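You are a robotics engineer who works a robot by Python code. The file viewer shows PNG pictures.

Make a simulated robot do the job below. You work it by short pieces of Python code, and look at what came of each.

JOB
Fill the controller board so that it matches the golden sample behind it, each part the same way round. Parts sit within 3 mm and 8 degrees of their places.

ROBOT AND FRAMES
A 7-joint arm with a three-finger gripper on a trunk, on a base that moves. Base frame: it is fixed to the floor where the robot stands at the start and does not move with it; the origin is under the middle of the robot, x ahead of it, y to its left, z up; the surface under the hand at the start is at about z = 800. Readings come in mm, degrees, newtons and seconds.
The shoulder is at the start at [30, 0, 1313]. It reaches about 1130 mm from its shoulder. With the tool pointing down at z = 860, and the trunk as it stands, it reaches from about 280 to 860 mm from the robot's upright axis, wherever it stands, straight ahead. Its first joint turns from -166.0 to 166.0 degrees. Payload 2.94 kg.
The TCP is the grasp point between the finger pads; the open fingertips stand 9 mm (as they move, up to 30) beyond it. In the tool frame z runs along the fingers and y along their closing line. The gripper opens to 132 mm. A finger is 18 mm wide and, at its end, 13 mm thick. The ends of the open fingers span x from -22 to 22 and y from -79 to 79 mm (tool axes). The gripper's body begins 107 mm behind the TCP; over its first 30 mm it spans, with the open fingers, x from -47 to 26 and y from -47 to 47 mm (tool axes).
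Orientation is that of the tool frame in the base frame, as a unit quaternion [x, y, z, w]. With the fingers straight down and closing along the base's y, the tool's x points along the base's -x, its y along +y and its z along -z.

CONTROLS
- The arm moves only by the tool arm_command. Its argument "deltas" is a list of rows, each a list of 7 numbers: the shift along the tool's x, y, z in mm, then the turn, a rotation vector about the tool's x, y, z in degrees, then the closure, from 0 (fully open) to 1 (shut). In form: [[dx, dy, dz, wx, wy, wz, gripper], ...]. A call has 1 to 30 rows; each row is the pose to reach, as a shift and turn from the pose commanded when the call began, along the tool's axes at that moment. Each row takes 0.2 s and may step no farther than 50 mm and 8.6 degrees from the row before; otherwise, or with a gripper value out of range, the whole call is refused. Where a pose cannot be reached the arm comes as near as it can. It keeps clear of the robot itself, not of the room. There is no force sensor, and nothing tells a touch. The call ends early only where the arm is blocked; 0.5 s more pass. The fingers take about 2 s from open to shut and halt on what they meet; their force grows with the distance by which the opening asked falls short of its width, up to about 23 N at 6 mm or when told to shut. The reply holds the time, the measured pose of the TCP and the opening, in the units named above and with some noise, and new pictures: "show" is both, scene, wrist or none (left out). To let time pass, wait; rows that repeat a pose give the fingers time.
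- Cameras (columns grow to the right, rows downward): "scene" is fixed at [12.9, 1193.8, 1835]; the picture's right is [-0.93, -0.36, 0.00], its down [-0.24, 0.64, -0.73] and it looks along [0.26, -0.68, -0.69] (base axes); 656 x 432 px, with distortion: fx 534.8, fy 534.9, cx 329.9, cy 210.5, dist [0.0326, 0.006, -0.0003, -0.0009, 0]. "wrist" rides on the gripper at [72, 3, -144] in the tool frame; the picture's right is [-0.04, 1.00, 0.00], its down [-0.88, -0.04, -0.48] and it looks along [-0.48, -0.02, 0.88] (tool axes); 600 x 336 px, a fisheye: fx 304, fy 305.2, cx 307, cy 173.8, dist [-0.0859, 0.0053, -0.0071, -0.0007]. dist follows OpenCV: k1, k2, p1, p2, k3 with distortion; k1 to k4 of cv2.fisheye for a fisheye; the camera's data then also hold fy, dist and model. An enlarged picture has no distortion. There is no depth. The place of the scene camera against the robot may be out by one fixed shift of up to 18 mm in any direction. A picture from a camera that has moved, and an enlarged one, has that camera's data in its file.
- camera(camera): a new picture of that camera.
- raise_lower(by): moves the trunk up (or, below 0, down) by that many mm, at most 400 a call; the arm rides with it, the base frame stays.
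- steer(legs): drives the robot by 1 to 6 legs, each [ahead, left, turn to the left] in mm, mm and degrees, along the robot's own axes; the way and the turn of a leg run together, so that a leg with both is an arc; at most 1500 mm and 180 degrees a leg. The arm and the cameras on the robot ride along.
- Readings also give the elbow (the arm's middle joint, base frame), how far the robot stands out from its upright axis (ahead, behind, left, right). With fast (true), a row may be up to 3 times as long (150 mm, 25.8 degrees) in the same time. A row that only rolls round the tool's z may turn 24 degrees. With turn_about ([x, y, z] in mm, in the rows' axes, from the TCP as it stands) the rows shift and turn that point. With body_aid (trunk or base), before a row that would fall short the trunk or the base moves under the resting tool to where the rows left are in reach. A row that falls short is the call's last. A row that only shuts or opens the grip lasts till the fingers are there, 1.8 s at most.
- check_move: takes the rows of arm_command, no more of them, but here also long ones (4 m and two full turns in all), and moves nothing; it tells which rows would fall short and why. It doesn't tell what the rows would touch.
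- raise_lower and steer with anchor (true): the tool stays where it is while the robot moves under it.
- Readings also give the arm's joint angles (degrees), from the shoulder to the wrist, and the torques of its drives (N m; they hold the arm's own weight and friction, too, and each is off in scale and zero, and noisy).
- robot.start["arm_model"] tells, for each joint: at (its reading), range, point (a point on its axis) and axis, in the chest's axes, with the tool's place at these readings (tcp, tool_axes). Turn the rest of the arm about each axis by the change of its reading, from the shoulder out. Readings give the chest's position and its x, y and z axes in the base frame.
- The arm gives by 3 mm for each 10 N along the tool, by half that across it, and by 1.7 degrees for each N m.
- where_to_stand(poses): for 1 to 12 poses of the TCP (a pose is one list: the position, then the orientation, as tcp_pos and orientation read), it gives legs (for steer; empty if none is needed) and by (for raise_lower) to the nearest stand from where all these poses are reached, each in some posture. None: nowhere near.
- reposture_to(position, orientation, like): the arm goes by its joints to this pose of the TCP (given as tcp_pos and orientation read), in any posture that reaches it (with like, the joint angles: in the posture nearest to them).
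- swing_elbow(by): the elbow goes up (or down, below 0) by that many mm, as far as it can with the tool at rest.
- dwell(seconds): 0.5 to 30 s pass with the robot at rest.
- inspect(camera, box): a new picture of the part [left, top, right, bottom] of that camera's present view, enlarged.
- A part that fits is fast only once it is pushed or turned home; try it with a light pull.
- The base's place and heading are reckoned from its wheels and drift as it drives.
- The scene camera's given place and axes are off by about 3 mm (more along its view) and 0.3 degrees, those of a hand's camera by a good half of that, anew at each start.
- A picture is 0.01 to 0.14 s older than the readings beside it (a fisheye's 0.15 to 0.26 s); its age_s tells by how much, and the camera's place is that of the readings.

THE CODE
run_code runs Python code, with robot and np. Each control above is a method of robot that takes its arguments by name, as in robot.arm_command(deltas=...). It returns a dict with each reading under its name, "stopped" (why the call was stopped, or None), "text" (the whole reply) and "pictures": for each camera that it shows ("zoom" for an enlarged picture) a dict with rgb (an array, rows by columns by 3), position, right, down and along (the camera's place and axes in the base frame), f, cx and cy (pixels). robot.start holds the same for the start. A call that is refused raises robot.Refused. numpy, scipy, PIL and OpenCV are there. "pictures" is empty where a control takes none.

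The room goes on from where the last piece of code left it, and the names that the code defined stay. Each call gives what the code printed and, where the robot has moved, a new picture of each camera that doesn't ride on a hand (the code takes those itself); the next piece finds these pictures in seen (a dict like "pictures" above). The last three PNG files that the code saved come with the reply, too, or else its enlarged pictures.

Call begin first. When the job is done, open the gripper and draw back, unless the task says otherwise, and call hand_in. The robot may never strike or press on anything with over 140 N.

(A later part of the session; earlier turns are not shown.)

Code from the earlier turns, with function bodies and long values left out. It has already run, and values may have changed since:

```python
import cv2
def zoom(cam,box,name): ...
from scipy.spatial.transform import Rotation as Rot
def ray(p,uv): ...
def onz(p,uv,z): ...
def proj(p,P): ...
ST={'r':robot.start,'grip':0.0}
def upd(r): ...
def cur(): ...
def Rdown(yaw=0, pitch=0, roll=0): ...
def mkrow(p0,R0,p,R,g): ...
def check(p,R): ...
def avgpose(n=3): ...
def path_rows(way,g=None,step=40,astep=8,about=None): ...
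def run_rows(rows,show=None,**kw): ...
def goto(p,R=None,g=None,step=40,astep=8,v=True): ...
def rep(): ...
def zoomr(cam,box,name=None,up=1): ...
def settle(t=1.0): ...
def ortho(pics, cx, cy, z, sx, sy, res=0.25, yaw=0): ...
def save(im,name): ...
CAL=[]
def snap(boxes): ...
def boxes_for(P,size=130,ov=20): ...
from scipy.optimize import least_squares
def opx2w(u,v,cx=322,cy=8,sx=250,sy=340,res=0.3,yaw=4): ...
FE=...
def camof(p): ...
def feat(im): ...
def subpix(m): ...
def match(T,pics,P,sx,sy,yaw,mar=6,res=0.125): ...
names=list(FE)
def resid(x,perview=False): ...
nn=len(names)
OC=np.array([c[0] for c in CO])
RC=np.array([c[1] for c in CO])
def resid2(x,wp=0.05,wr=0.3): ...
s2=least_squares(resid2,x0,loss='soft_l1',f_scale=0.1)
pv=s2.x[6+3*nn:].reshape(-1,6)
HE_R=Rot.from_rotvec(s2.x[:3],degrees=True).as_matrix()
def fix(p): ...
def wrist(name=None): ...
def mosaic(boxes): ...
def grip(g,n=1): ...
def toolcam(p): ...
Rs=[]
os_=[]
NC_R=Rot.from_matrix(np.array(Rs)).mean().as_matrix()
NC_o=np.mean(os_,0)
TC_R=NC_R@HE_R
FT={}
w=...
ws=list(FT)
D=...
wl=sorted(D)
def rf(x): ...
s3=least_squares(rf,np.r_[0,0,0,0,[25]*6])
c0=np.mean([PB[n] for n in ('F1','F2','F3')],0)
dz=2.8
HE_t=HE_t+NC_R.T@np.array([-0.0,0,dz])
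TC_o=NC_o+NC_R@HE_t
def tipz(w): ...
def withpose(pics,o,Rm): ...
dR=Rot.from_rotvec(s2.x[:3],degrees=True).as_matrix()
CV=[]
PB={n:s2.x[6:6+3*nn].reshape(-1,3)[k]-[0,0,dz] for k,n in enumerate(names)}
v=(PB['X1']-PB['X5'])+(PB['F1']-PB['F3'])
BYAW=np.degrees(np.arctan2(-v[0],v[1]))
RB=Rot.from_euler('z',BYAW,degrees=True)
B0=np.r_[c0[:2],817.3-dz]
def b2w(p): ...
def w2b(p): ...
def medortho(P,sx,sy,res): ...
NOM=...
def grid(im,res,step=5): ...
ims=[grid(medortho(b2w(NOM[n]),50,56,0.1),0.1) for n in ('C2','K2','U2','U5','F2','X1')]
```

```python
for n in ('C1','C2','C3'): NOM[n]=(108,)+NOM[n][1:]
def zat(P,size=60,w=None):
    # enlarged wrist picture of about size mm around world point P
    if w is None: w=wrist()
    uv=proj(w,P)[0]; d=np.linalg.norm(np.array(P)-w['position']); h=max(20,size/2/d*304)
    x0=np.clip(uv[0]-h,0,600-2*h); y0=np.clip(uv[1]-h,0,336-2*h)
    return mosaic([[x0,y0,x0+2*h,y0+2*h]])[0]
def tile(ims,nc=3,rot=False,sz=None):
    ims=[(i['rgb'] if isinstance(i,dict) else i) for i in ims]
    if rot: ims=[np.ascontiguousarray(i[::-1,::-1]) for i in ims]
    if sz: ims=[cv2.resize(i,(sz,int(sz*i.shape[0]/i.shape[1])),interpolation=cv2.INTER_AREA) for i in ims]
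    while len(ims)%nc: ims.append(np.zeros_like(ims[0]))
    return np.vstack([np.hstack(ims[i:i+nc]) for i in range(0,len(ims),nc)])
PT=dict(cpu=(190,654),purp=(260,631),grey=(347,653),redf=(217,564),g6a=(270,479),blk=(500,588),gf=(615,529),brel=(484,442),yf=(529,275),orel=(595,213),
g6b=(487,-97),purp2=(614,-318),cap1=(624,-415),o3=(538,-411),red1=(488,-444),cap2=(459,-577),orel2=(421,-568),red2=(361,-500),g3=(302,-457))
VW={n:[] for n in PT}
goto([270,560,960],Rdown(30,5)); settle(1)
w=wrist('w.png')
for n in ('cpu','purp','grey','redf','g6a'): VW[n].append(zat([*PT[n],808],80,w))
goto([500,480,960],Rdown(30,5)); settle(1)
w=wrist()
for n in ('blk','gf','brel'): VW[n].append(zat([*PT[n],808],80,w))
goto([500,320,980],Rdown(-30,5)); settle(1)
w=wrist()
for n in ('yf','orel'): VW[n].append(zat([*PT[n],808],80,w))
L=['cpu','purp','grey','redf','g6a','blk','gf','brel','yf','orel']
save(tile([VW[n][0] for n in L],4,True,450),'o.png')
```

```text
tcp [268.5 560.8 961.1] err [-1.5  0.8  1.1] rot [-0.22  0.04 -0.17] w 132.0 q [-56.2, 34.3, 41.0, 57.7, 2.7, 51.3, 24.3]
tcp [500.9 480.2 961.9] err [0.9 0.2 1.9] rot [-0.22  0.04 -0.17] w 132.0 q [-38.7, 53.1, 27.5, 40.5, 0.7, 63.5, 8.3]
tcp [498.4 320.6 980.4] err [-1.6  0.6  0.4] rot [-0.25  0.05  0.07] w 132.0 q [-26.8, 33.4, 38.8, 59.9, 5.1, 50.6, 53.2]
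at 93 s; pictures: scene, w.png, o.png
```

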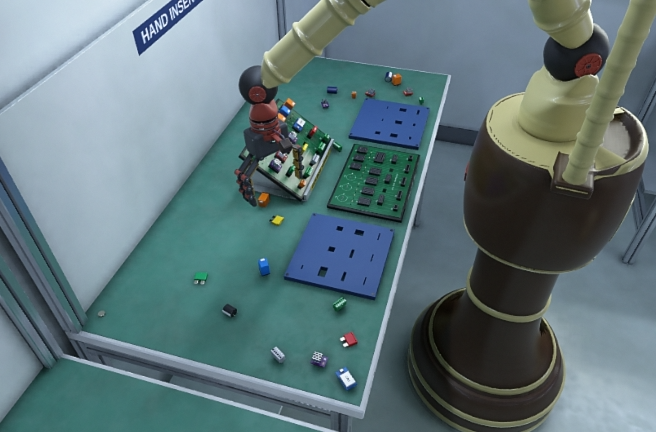

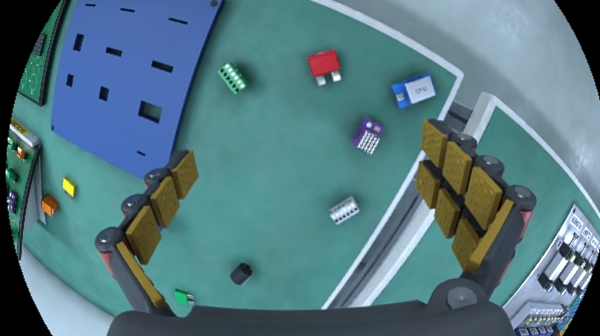

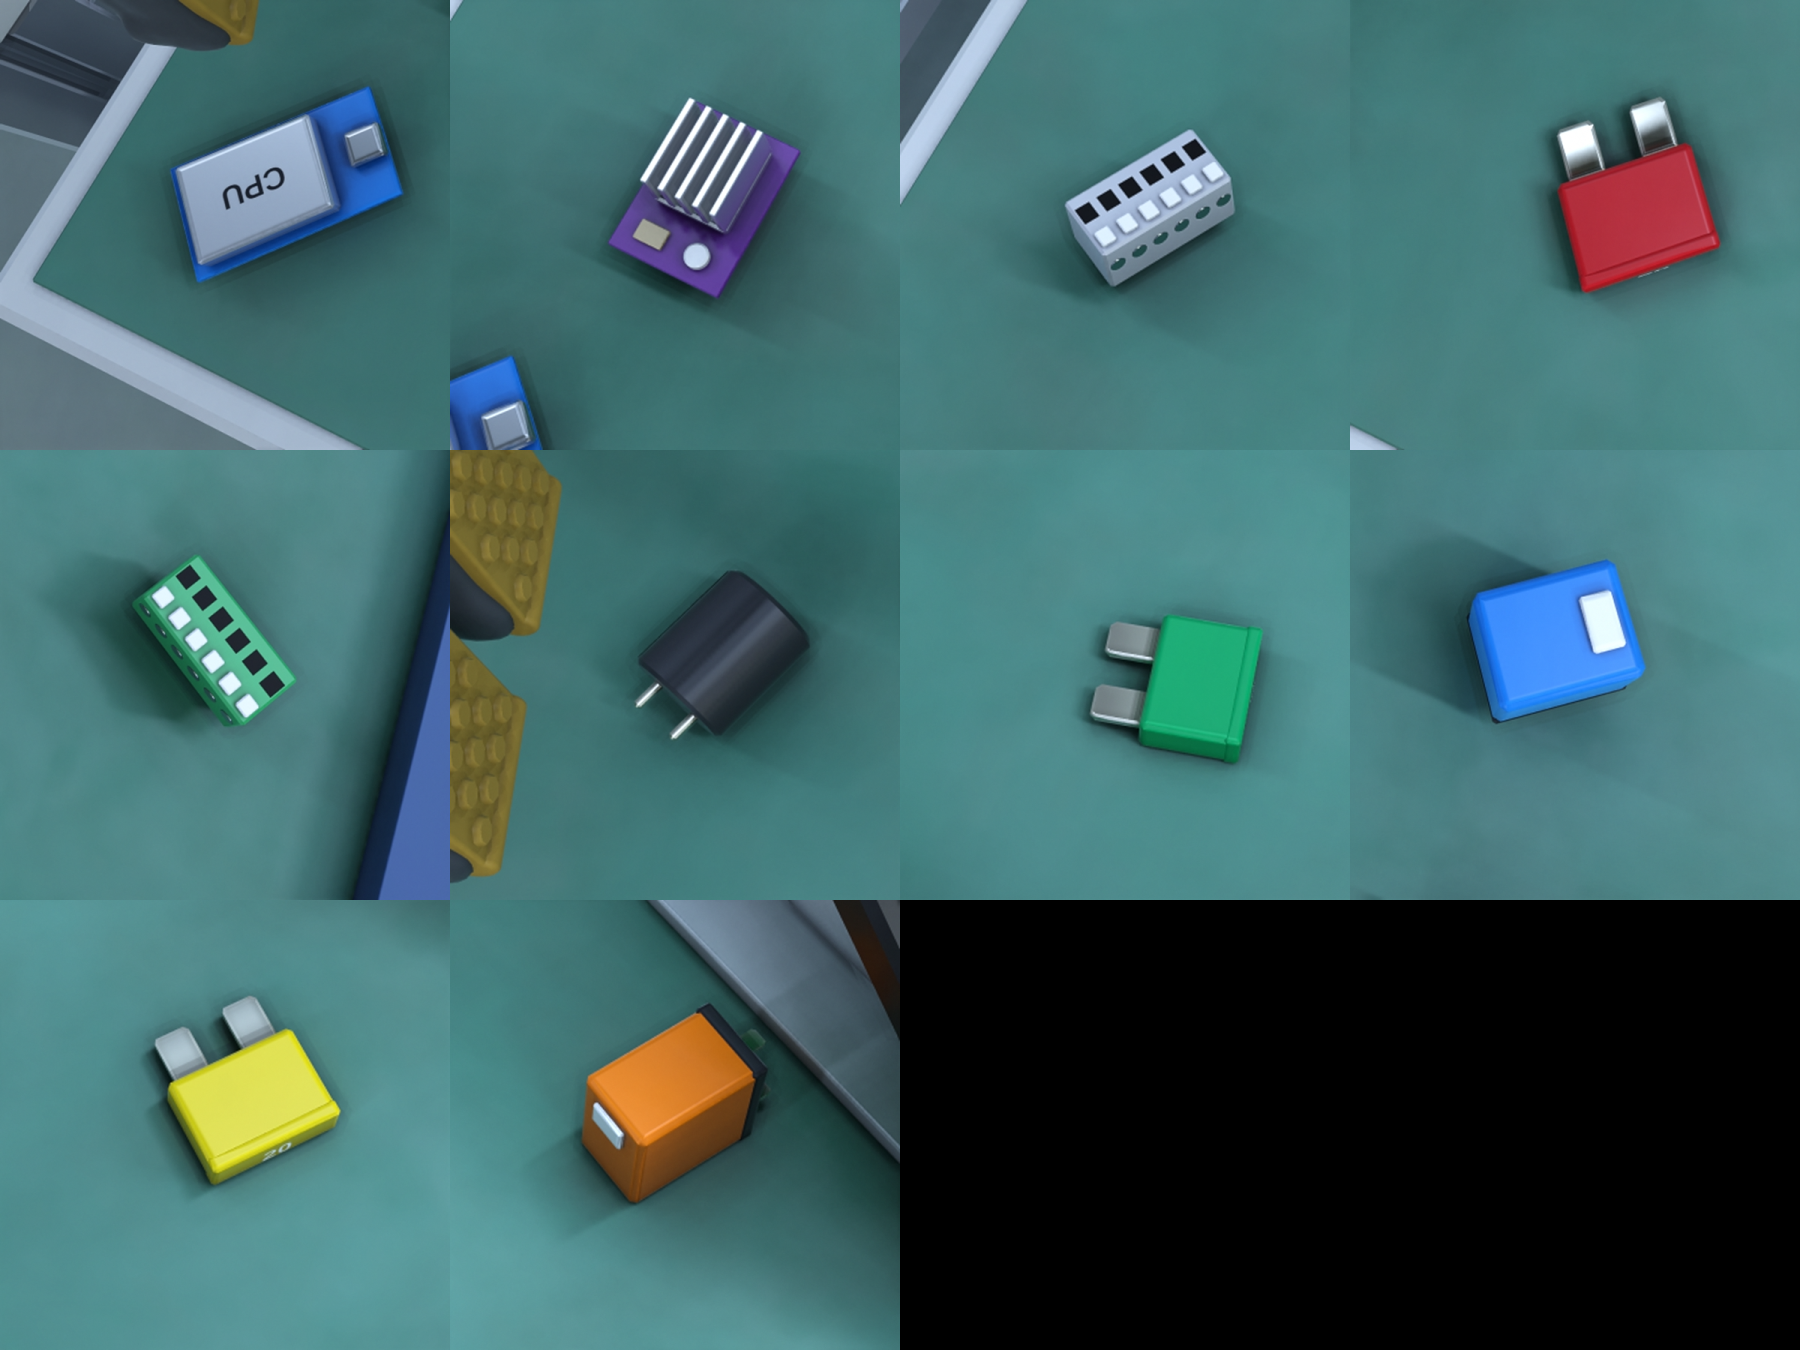

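```python
goto([400,250,1030],Rdown(0,0))
goto([420,-130,1000],Rdown(0,0)); settle(1)
w=wrist(); VW['g6b'].append(zat([*PT['g6b'],808],80,w))
goto([560,-380,960],Rdown(-20,5)); settle(1)
w=wrist('w.png')
for n in ('purp2','cap1','o3','red1'): VW[n].append(zat([*PT[n],808],80,w))
goto([380,-500,960],Rdown(-40,5)); settle(1)
w=wrist()
for n in ('cap2','orel2','red2','g3'): VW[n].append(zat([*PT[n],808],80,w))
Rr=['g6b','purp2','cap1','o3','red1','cap2','orel2','red2','g3']
save(tile([VW[n][0] for n in Rr],3,True,500),'o.png')
```

```text
tcp [ 400.6  252.7 1029. ] err [ 0.6  2.7 -1. ] rot [-0.34  0.11 -0.11] w 132.0 q [-27.1, 10.5, 47.4, 81.3, -0.4, 40.8, 27.3]
tcp [ 418.7 -134.3 1003.9] err [-1.3 -4.3  3.9] rot [0.11 0.23 0.  ] w 132.0 q [14.5, 10.2, 48.7, 85.0, 0.1, 36.1, -14.7]
tcp [ 560.1 -380.1  961.3] err [ 0.1 -0.1  1.3] rot [-0.08 -0.1   0.17] w 132.0 q [29.6, 52.3, 26.5, 43.8, -1.0, 61.8, -9.5]
tcp [ 377.8 -502.5  964.4] err [-2.2 -2.5  4.4] rot [ 0.08 -0.15 -0.03] w 132.0 q [46.3, 39.6, 34.4, 57.3, -0.4, 53.3, -6.2]
at 105 s; pictures: scene, w.png, o.png
```

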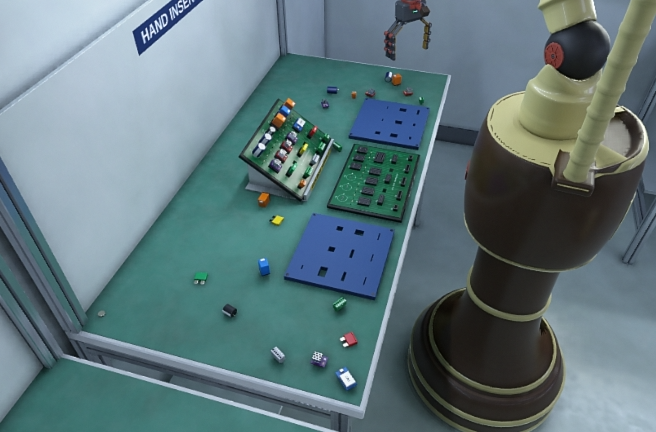

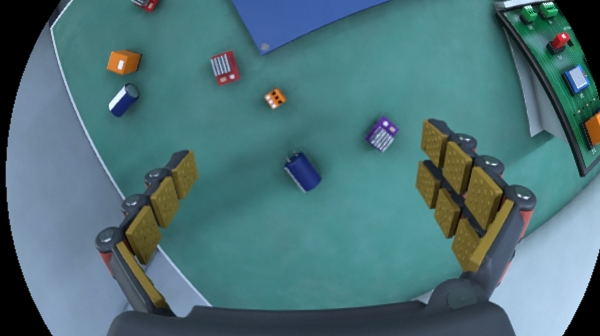

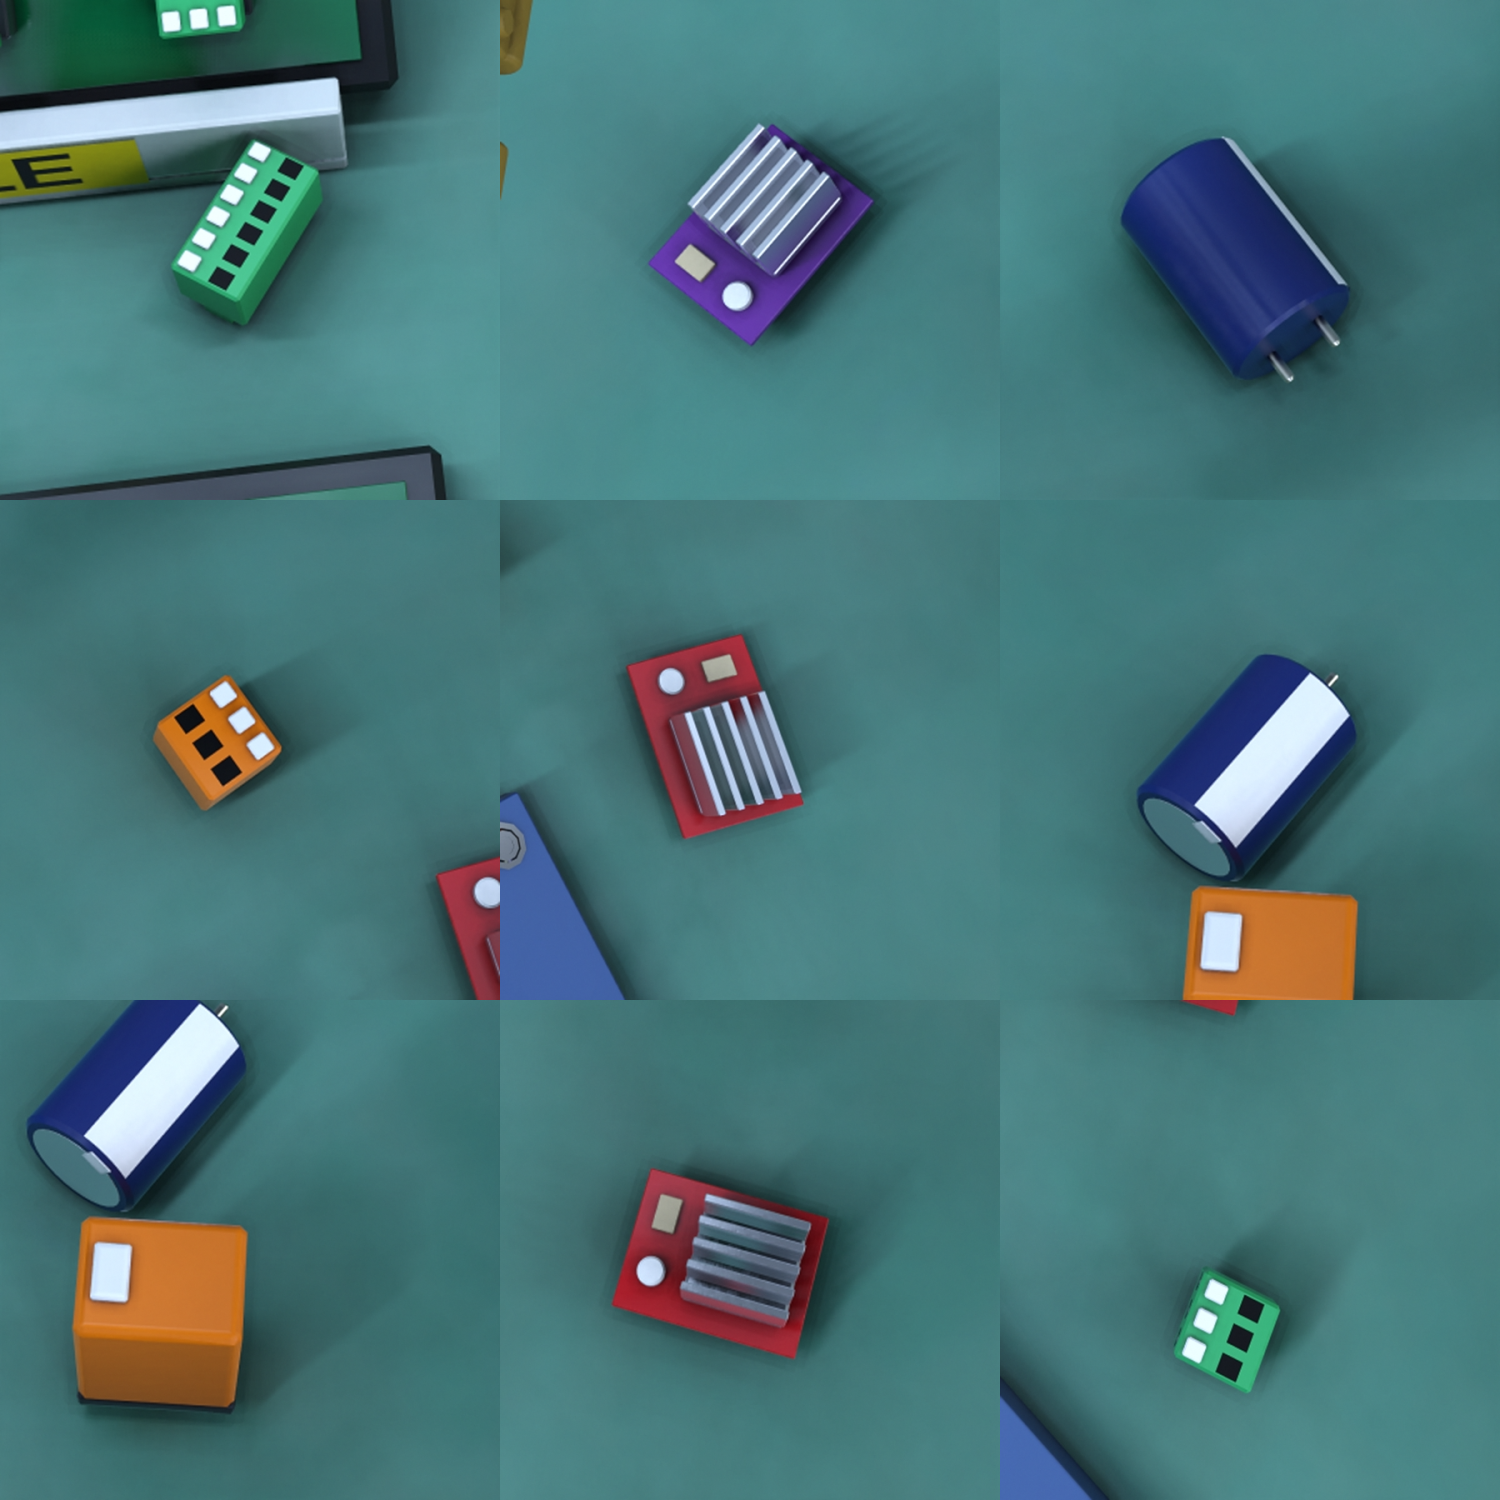

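```python
goto([330,-470,900],Rdown(-70,-20)); settle(1)
w=wrist('w.png')
for n in ('cap2','orel2','red2','g3'): VW[n].append(zat([*PT[n],812],60,w))
goto([400,-520,920],Rdown(-130,-10)); settle(1)
w=wrist()
for n in ('cap2','orel2','red2','g3'): VW[n].append(zat([*PT[n],812],60,w))
goto([330,-470,920],Rdown(10,-10)); settle(1)
w=wrist()
for n in ('cap2','orel2','red2','g3'): VW[n].append(zat([*PT[n],812],60,w))
save(tile([VW[n][k] for k in (1,2,3) for n in ('cap2','orel2','red2','g3')],4,True,450),'o.png')
```

```text
tcp [ 328.6 -470.6  903.4] err [-1.4 -0.6  3.4] rot [-0.07 -0.16  0.29] w 132.0 q [44.2, 18.2, 62.5, 68.4, -34.9, 14.9, 58.1]
tcp [ 397.  -519.4  923.4] err [-3.   0.6  3.4] rot [-0.23  0.13 -0.26] w 132.0 q [42.5, 39.5, 45.7, 46.0, -13.5, 48.7, 96.4]
tcp [ 325.3 -470.8  924.3] err [-4.7 -0.8  4.3] rot [-0.41 -0.06 -0.01] w 132.0 q [51.5, 23.7, 54.9, 63.5, 15.7, 33.6, -74.5]
at 115 s; pictures: scene, w.png, o.png
```

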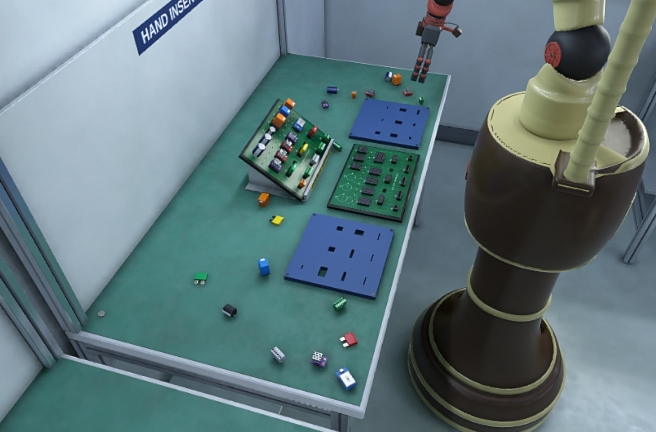

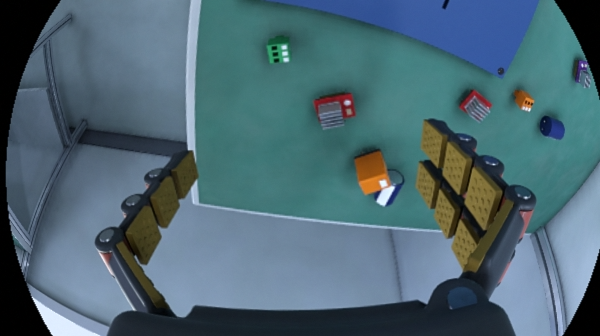

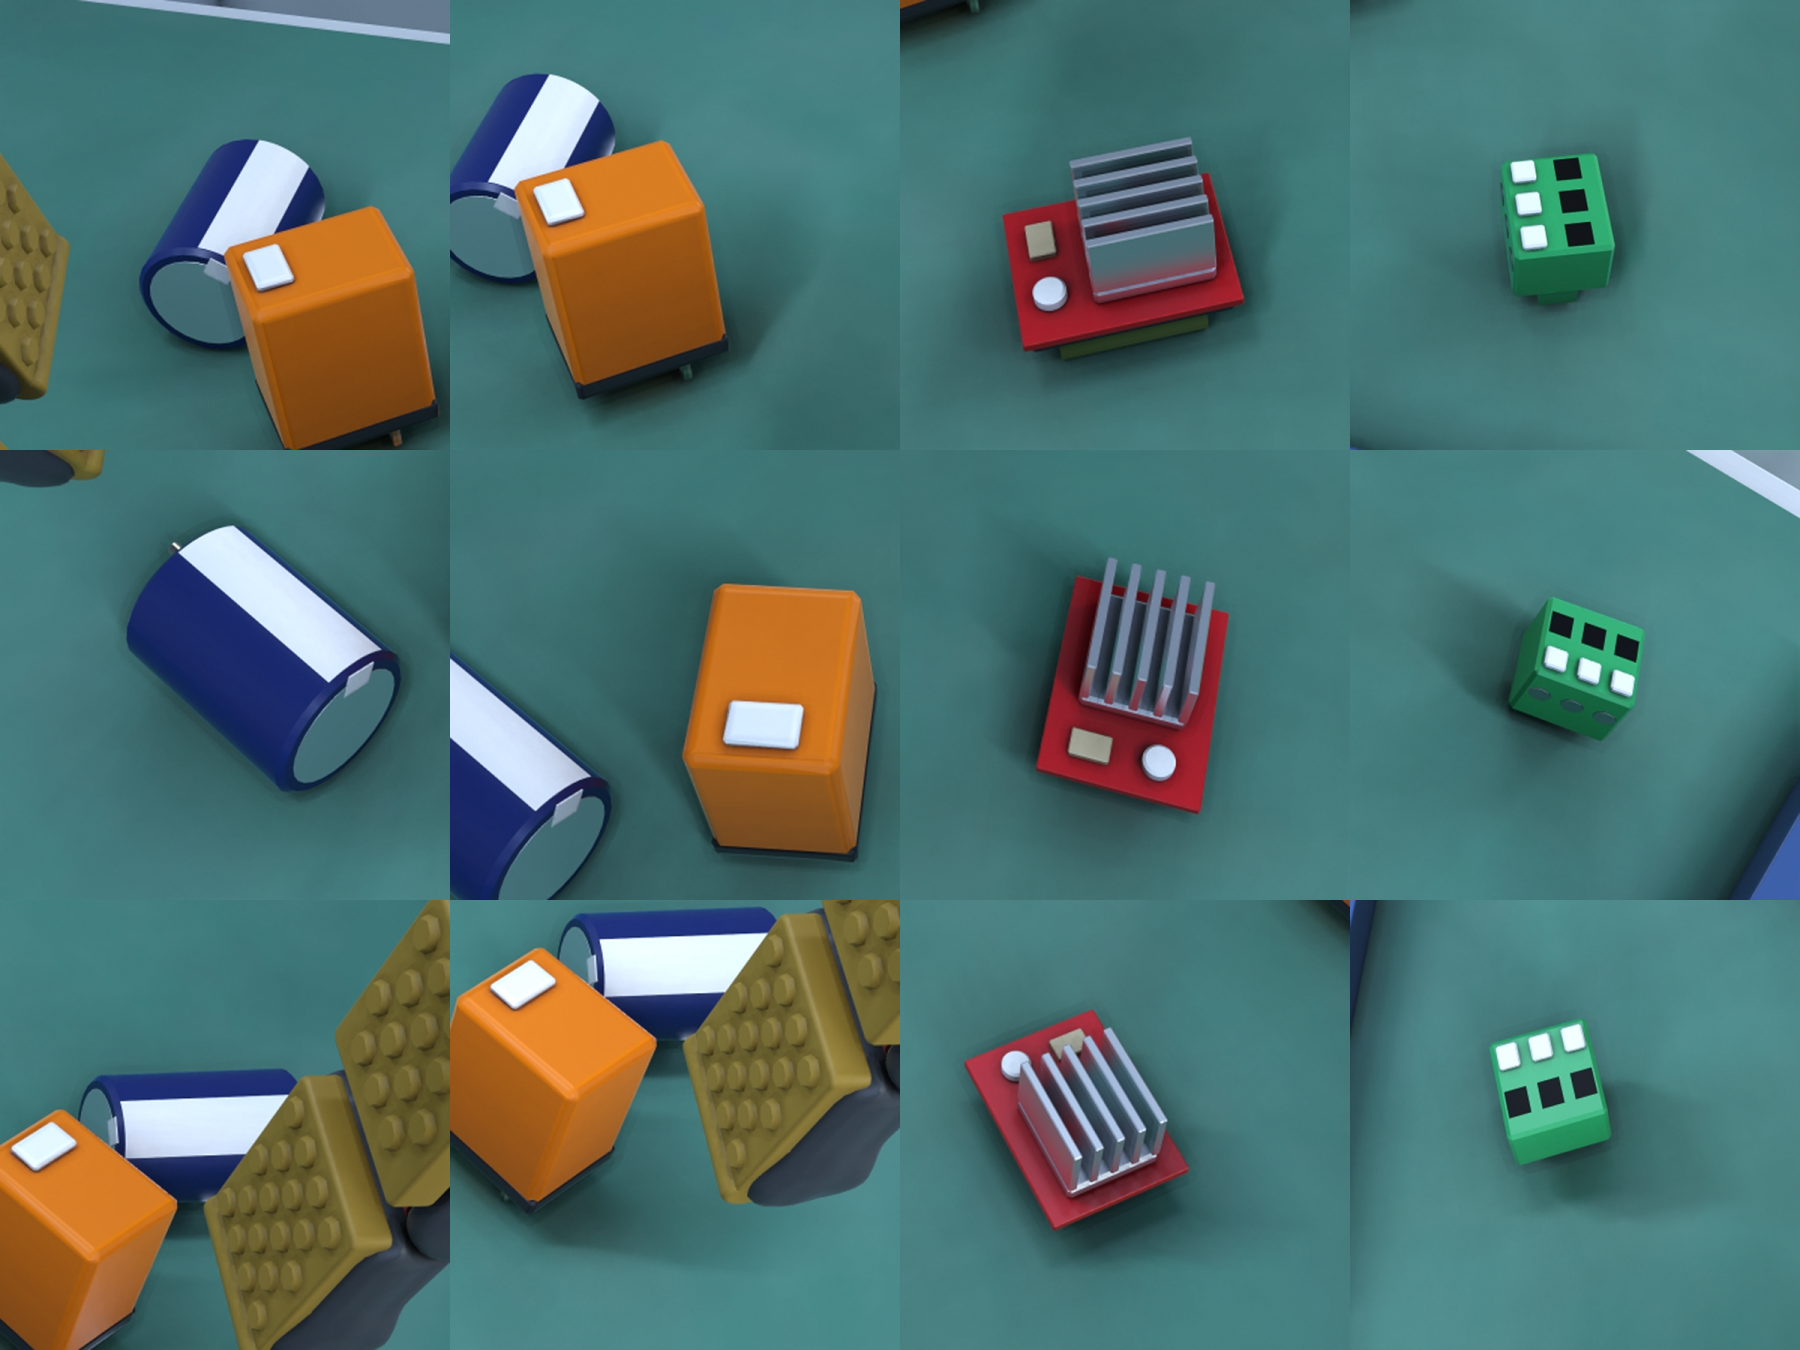

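```python
def t2p(t,off,sz=450,rot=True,n=600):
    t=(np.array(t,float)-off+0.5)*n/sz-0.5
    return n-1-t if rot else t
def tri(obs,sig=1.0):
    # obs: list of (pic,{name:uv}); free shift of each view with a prior
    ns=sorted({k for _,d in obs for k in d if sum(k in dd for _,dd in obs)>1})
    def f(x):
        P=x[:3*len(ns)].reshape(-1,3); T=x[3*len(ns):].reshape(-1,3); out=[]
        for (p,d),t in zip(obs,T):
            for k,uv in d.items():
                if k in ns:
                    q=P[ns.index(k)]-t; out+=list((proj(p,q)[0]-uv)*np.linalg.norm(q-p['position'])/p['f']/0.15)
        return np.r_[out,T.ravel()/sig]
    x0=np.r_[np.concatenate([onz(*[(p,d[k]) for p,d in obs if k in d][0],812) for k in ns]),np.zeros(3*len(obs))]
    s=least_squares(f,x0); T=s.x[3*len(ns):].reshape(-1,3)
    return dict(zip(ns,s.x[:3*len(ns)].reshape(-1,3))),T,np.abs(s.fun).max()
def dd(d,off,sz=450): return {k:t2p(v,np.array(off),sz) for k,v in d.items()}
o=[(VW['red2'][1],dd(dict(a=(1004,215),b=(1023,346),c=(1244,299),d=(1210,174),hb=(1085,240),hc=(1213,219),hd=(1191,138),ha=(1070,161),pot=(1049,292)),(900,0))),
(VW['red2'][2],dd(dict(a=(1037,767),b=(1199,811),c=(1228,613),d=(1076,576),hd=(1109,558),hc=(1215,583),hb=(1199,695),ha=(1088,666),pot=(1159,761)),(900,450))),
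(VW['red2'][3],dd(dict(b=(965,1060),a=(1094,1010),d=(1189,1168),c=(1055,1227),hb=(1019,1064),hc=(1074,1161),hd=(1167,1121),ha=(1111,1028),pot=(1015,1064)),(900,900)))]
P,T,e=tri(o); print(T,e)
cen=np.mean([P[k] for k in 'abcd'],0); v=P['c']+P['d']-P['a']-P['b']; yw=np.degrees(np.arctan2(v[1],v[0])); Rr_=Rot.from_euler('z',yw,degrees=True)
print(cen,yw)
for k in P: print(k,Rr_.inv().apply(P[k]-cen))
# pin strip: plane y=-8.2 in part frame
p=VW['red2'][1]
for t in ((1062,358),(1208,327),(1060,348),(1207,317)):
    d=Rr_.inv().apply(ray(p,t2p(t,np.array((900,0))))[0]); oo=Rr_.inv().apply(p['position']+T[0]-cen)
    print('pin',oo+d*(-8.2-oo[1])/d[1])
# relay
o2=[(VW['orel2'][1],dd(dict(m=(558,200),a=(516,182),b=(553,254),c=(704,207),d=(668,141),bb=(578,397),bc=(728,347)),(450,0))),
(VW['orel2'][2],dd(dict(m=(763,723),a=(684,757),b=(838,768),c=(860,592),d=(717,585),bb=(857,860),ba=(713,850)),(450,450))),
(VW['orel2'][3],dd(dict(m=(523,982),b=(457,996),a=(541,948),d=(657,1041),c=(575,1097),bc=(532,1213)),(450,900)))]
P2,T2,e=tri(o2); print(T2,e)
cen2=np.mean([P2[k] for k in 'abcd'],0); v=P2['c']+P2['d']-P2['a']-P2['b']; yw2=np.degrees(np.arctan2(v[1],v[0])); R2=Rot.from_euler('z',yw2,degrees=True); print(cen2,yw2)
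for k in P2: print(k,R2.inv().apply(P2[k]-cen2))
o3_=[(VW['g3'][1],dd(dict(w1=(1523,170),w3=(1534,236),k1=(1567,168),k3=(1580,234),b=(1511,258),c=(1615,249),bb=(1512,296),bc=(1609,287)),(1350,0))),
(VW['g3'][2],dd(dict(w1=(1556,658),w3=(1623,683),k1=(1561,624),k3=(1626,648),b=(1634,707),c=(1645,628),bb=(1603,741)),(1350,450))),
(VW['g3'][3],dd(dict(w3=(1507,1055),w1=(1573,1036),k3=(1518,1102),k1=(1583,1083),c=(1507,1138),b=(1490,1045),bc=(1520,1165)),(1350,900)))]
P3,T3,e=tri(o3_); print(T3,e)
cen3=np.mean([P3[k] for k in ('w1','w3','k1','k3')],0); v=P3['k1']+P3['k3']-P3['w1']-P3['w3']; yw3=np.degrees(np.arctan2(v[1],v[0])); R3=Rot.from_euler('z',yw3,degrees=True); print(cen3,yw3)
for k in P3: print(k,R3.inv().apply(P3[k]-cen3))
```

```text
[[ 0.52 -0.42 -0.1 ]
 [-0.16  0.18 -0.36]
 [-0.36  0.24  0.46]] 3.858149147292451
[ 360.68 -494.17  809.7 ] -148.51373092227823
a [-15.82  11.88  -0.07]
b [-15.99 -11.88   0.18]
c [ 15.91 -11.88   0.02]
d [15.9  11.88 -0.14]
ha [-4.88  7.81 13.87]
hb [-5.04 -7.99 14.72]
hc [12.93 -7.98 14.11]
hd [12.9   7.79 13.75]
pot [-11.08  -5.16   1.99]
pin [-10.98  -8.2  -10.36]
pin [ 10.93  -8.2  -10.67]
pin [-11.    -8.2   -7.77]
pin [10.9 -8.2 -8.1]
[[ 0.64 -0.29  0.18]
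 [-0.28  0.23 -0.44]
 [-0.36  0.05  0.26]] 3.815789432374348
[ 417.63 -543.86  839.12] -136.11751815752194
a [-12.88  10.24  -0.03]
b [-12.93 -10.24   0.35]
bb [-14.17 -10.51 -31.42]
bc [ 13.07  -9.31 -33.13]
c [ 12.84 -10.08   0.05]
d [12.97 10.08 -0.37]
m [-8.28  0.22  1.83]
[[ 0.58 -0.95 -1.11]
 [-0.06  0.44 -0.05]
 [-0.52  0.51  1.15]] 3.535487741562757
[ 303.13 -451.67  821.87] -156.65312689703543
b [-6.56 -7.41 -0.75]
bb [ -6.56  -7.37 -13.7 ]
bc [  8.34  -7.22 -14.53]
c [ 8.2  -7.59 -0.59]
k1 [ 3.48  5.05 -0.38]
k3 [ 3.47 -5.05 -0.54]
w1 [-3.46  5.12  0.47]
w3 [-3.49 -5.12  0.44]
at 115 s; pictures: none, as the robot has not moved
```

```python
# board landmarks: (board xyz, size x, size y)
LM={}
for n,(u,v,z,sx,sy) in FE.items(): LM[n]=(PB[n].copy(),sx,sy)
def zb(x,y): return 0.0+0.0022*x-0.03
for n,(x,y,z) in NOM.items():
    if n[0] in 'KUFX' and 'l'+n not in LM:
        dx={'K':19,'U':20.5,'F':10.5,'X':10.8}[n[0]] if n!='U5' else 17.5
        LM['l'+n]=(b2w([x+dx,y,zb(x+dx,y)]),6.5,12)
for n in ('C1','C2','C3'):
    x,y,_=NOM[n]; LM['p'+n]=(b2w([x+0.5,y-17,zb(x,y)]),9,9)
LM['tDR']=(b2w([-20.8,8,-0.1]),8,24)
RES=0.125
TP={}; timg={}
for n,(P,sx,sy) in LM.items():
    vs=CV
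    if n[0]=='l' and n[1] in 'KUF': vs=[CV[4],CV[8]] if n[1]!='K' else [CV[4],CV[8],CV[5]]
    st=np.array([ortho(c,*P,sx+4,sy+4,RES,BYAW) for c in vs]).astype(np.float32); st[st.sum(-1)==0]=np.nan
    im=np.nan_to_num(np.nanmedian(st,0)).astype(np.uint8); k=int(2/RES)
    timg[n]=im[k:-k,k:-k]; TP[n]=feat(im)[k:-k,k:-k]
cv_=np.zeros((260*4,320*6,3),np.uint8)
sm=[n for n in LM if n[0] in 'lpt']
cv_=np.zeros((100*5,260*6,3),np.uint8)
for i,n in enumerate(sm):
    im=timg[n]; cv_[(i//6)*100:(i//6)*100+im.shape[0],(i%6)*260:(i%6)*260+im.shape[1]]=im
save(cv_,'o.png')
def inview(pics,P,m=15):
    for p in pics:
        uv=proj(p,P)[0]; h,w=p['rgb'].shape[:2]
        if m<uv[0]<w-m and m<uv[1]<h-m and (P-p['position'])@p['along']>0: return True
    return False
DONE=set()
def locate(pics,v=True,thr=0.7):
    o,Rm=camof(pics[0]); o0,R0=o.copy(),Rm.copy()
    for it,mar in enumerate((6,1.5)):
        pp=withpose(pics,o,Rm); obs=[]
        for n,(P,sx,sy) in LM.items():
            if n in DONE or not inview(pp,P): continue
            Q,s=match(TP[n],pp,P,sx,sy,BYAW,mar,RES)
            if s>thr: d=Rm.T@(Q-o); obs.append((n,P,d/d[2]))
        if len(obs)<4: print('locate: few',[b[0] for b in obs]); return None
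        Pw=np.array([b[1] for b in obs]); dd_=np.array([b[2] for b in obs])
        def f(x):
            c=(Pw-(o0+x[3:]))@(Rot.from_rotvec(x[:3],degrees=True).as_matrix()@R0)
            return np.r_[(c[:,:2]-dd_[:,:2]*c[:,2:]).ravel(),x[:3]*0.15,x[3:]*0.015]
        s=least_squares(f,np.zeros(6),loss='soft_l1',f_scale=0.3); s=least_squares(f,s.x,loss='cauchy',f_scale=0.08)
        Rm=Rot.from_rotvec(s.x[:3],degrees=True).as_matrix()@R0; o=o0+s.x[3:]
    e=np.hypot(*s.fun[:-6].reshape(-1,2).T)
    if v: print('locate n',len(obs),'good',(e<0.15).sum(),'med %.3f'%np.median(e),'corr',s.x)
    return o,Rm
def toolpose(o,Rm):
    R=Rot.from_matrix(Rm@TC_R.T); return o-R.apply(TC_o),R
goto([330,-300,960],Rdown(4,0))
goto([330,30,900],Rdown(BYAW,0),g=0.75); settle(1)
log=[]
p0=np.array([330,30,900.])
for d in ([0,0,0],[0,0,0],[0.5,0,0],[1,0,0],[1,0.5,0],[1,1,0],[0,0,0],[0,0,-5],[0,0,-10],[0,0,0]):
    goto(p0+d,v=False); settle(0.5)
    pics=mosaic([[150,0,450,200]]); o,Rm=locate(pics,False); tp,tR=toolpose(o,Rm); tp0,_=toolpose(*camof(pics[0]))
    print(d,'vis',tp-p0-d,(tR*ST['cmd'][1].inv()).as_rotvec(degrees=True),'read',cur()[0]-p0-d,'camread',tp0-p0-d)
save(pics[0]['rgb'],'z1.png')
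```

```text
tcp [ 326.7 -296.4  963.4] err [-3.3  3.6  3.4] rot [-0.11 -0.    0.13] w 132.0 q [34.9, 8.8, 57.0, 81.4, 0.0, 32.5, -39.2]
tcp [328.2  29.8 900.4] err [-1.8 -0.2  0.4] rot [-0.13  0.34 -0.06] w 32.8 q [-4.1, 5.6, 63.6, 91.2, -0.3, 19.6, 0.2]
[0, 0, 0] vis [-2.4  -0.91  1.01] [-0.23  0.17 -0.06] read [-1.8 -0.1  0.4] camread [-2.13 -0.17  0.97]
[0, 0, 0] vis [-2.42 -0.9   1.01] [-0.23  0.17 -0.06] read [-1.8 -0.1  0.4] camread [-2.13 -0.17  0.97]
[0.5, 0, 0] vis [-1.9   0.02  1.47] [-0.22  0.17 -0.05] read [-2.   0.   0.3] camread [-2.74 -1.08  1.66]
[1, 0, 0] vis [-2.   -0.39  1.94] [-0.22  0.17 -0.06] read [-2.  -0.4  0.7] camread [-2.74 -1.38  2.16]
[1, 0.5, 0] vis [-2.01 -0.89  1.93] [-0.22  0.17 -0.06] read [-2.  -0.9  0.7] camread [-2.73 -1.88  2.16]
[1, 1, 0] vis [-1.8  -0.27  1.97] [-0.22  0.16 -0.06] read [-2.3  0.   2.1] camread [-2.65 -0.41  2.36]
[0, 0, 0] vis [-1.38 -0.06  2.4 ] [-0.21  0.17 -0.07] read [-2.   0.   1.7] camread [-0.63 -0.46  2.01]
[0, 0, -5] vis [-1.29  0.51  1.87] [-0.21  0.17 -0.06] read [-2.1  1.2  0.4] camread [-1.61  0.15  2.68]
[0, 0, -10] vis [-1.2   0.57  1.7 ] [-0.21  0.17 -0.06] read [ 0.1 -0.4  1.2] camread [-1.11  0.55  1.98]
[0, 0, 0] vis [-0.88  1.35  1.62] [-0.22  0.18 -0.05] read [-1.  -0.3  1. ] camread [ 0.19 -0.32  0.93]
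at 131 s; pictures: scene, o.png, z1.png
```

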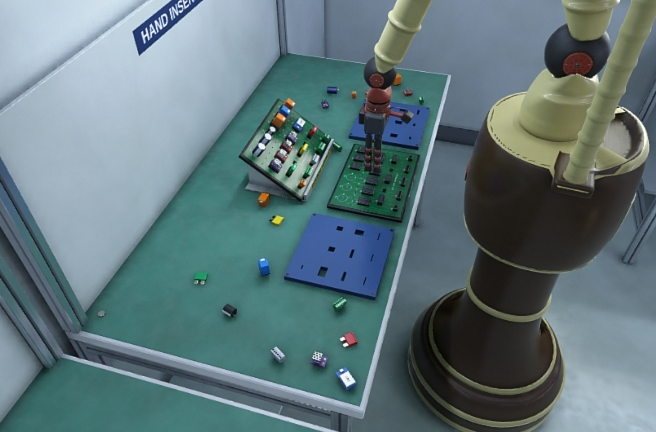

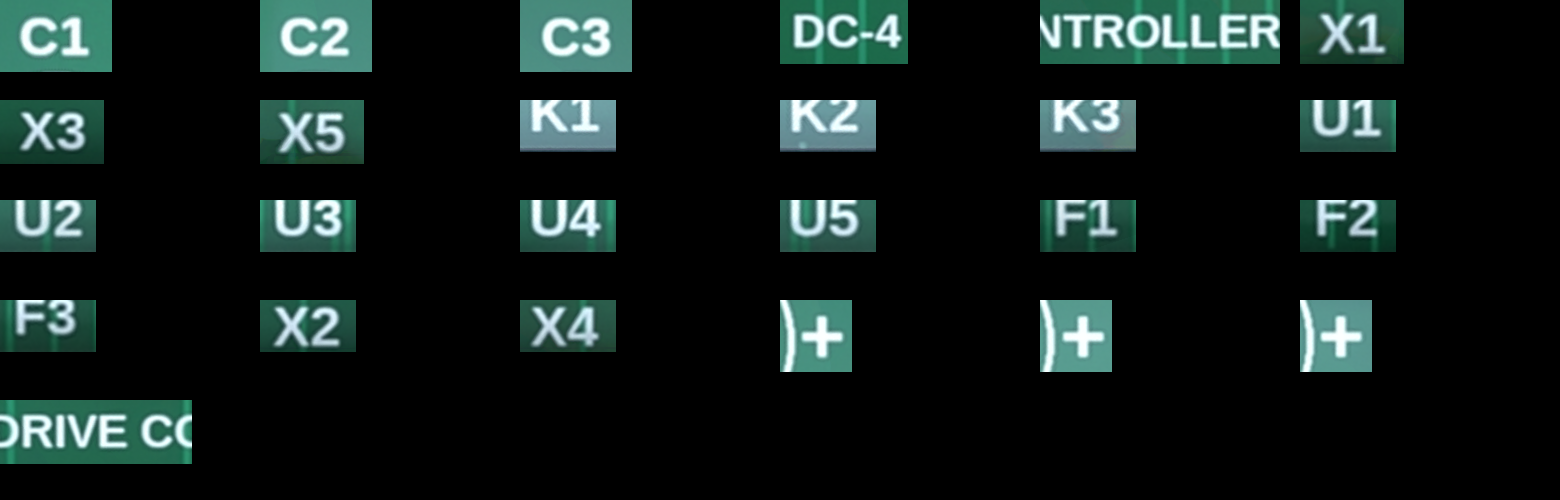

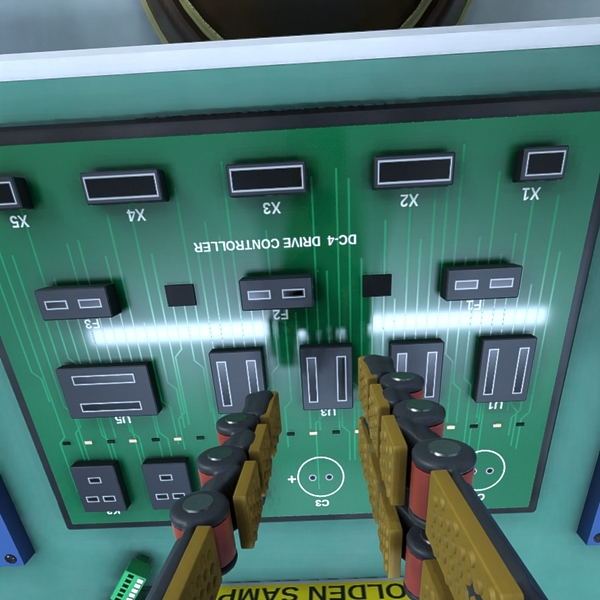

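```python
def vis(box=[150,0,450,200],v=False):
    pics=mosaic([box]); r=locate(pics,v); return toolpose(*r)
last=vis()[0]; lc=ST['cmd'][0].copy()
def tst(d,n=1,dw=0):
    global last,lc
    p,R=ST['cmd']; rows=[(p+np.array(d)*(i+1)/n,R,ST['grip']) for i in range(n)]
    run_rows(rows); t=ST['r']['t']
    if dw: settle(dw)
    q=vis()[0]; print(d,n,'moved',q-last,'err step',q-last-np.array(d),'total',q-ST['cmd'][0],'t',t); last=q
for d in ([0,0,0],[0,0,0],[0.3,0,0],[0.3,0,0],[0.3,0,0],[0,0.3,0],[0,0.3,0],[0,0.3,0],[0,0,-1],[0,0,-1],[0,0,-1],[0,0,-1],[0,0,-3],[0,0,-3],[0,0,10]): tst(d)
tst([0,0,-5],5); tst([0,0,5],5); tst([0,0,0],1,2); tst([0,0,0],10)
```

```text
[0, 0, 0] 1 moved [-0.41 -0.04  0.21] err step [-0.41 -0.04  0.21] total [-1.29  1.3   1.83] t 131.2
[0, 0, 0] 1 moved [ 0.14  0.02 -0.09] err step [ 0.14  0.02 -0.09] total [-1.15  1.32  1.74] t 131.5
[0.3, 0, 0] 1 moved [-0.03 -0.02  0.02] err step [-0.33 -0.02  0.02] total [-1.48  1.3   1.76] t 131.8
[0.3, 0, 0] 1 moved [ 0.01  0.01 -0.  ] err step [-0.29  0.01 -0.  ] total [-1.77  1.32  1.76] t 132.2
[0.3, 0, 0] 1 moved [ 0.33 -0.37  0.44] err step [ 0.03 -0.37  0.44] total [-1.74  0.95  2.2 ] t 132.5
[0, 0.3, 0] 1 moved [ 0.09 -0.03  0.02] err step [ 0.09 -0.33  0.02] total [-1.65  0.62  2.22] t 132.8
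[0, 0.3, 0] 1 moved [ 0.   -0.01  0.  ] err step [ 0.   -0.31  0.  ] total [-1.65  0.32  2.22] t 133.2
[0, 0.3, 0] 1 moved [ 0.09  0.6  -0.56] err step [ 0.09  0.3  -0.56] total [-1.56  0.62  1.66] t 133.5
[0, 0, -1] 1 moved [-0.04 -0.04  0.02] err step [-0.04 -0.04  1.02] total [-1.6   0.58  2.68] t 133.8
[0, 0, -1] 1 moved [ 0.31 -0.13 -0.71] err step [ 0.31 -0.13  0.29] total [-1.29  0.45  2.98] t 134.3
[0, 0, -1] 1 moved [ 0.19 -0.02 -0.98] err step [ 0.19 -0.02  0.02] total [-1.09  0.43  2.99] t 134.9
[0, 0, -1] 1 moved [ 0.81  0.09 -2.12] err step [ 0.81  0.09 -1.12] total [-0.28  0.52  1.87] t 135.8
[0, 0, -3] 1 moved [-0.58 -0.14 -1.74] err step [-0.58 -0.14  1.26] total [-0.87  0.39  3.13] t 136.3
[0, 0, -3] 1 moved [-0.45  0.15 -3.28] err step [-0.45  0.15 -0.28] total [-1.32  0.53  2.85] t 136.9
[0, 0, 10] 1 moved [-0.42  0.59  9.82] err step [-0.42  0.59 -0.18] total [-1.74  1.12  2.67] t 137.6
[0, 0, -5] 5 moved [ 0.6  -0.77 -4.48] err step [ 0.6  -0.77  0.52] total [-1.13  0.35  3.19] t 139.0
[0, 0, 5] 5 moved [-0.26 -0.01  3.67] err step [-0.26 -0.01 -1.33] total [-1.39  0.34  1.86] t 140.5
[0, 0, 0] 1 moved [-0.01  0.6   0.21] err step [-0.01  0.6   0.21] total [-1.4   0.95  2.07] t 140.8
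[0, 0, 0] 10 moved [ 0.  0. -0.] err step [ 0.  0. -0.] total [-1.4   0.95  2.07] t 144.9
at 145 s; pictures: scene, 372_zoom.png, 375_zoom.png, 377_zoom.png
```

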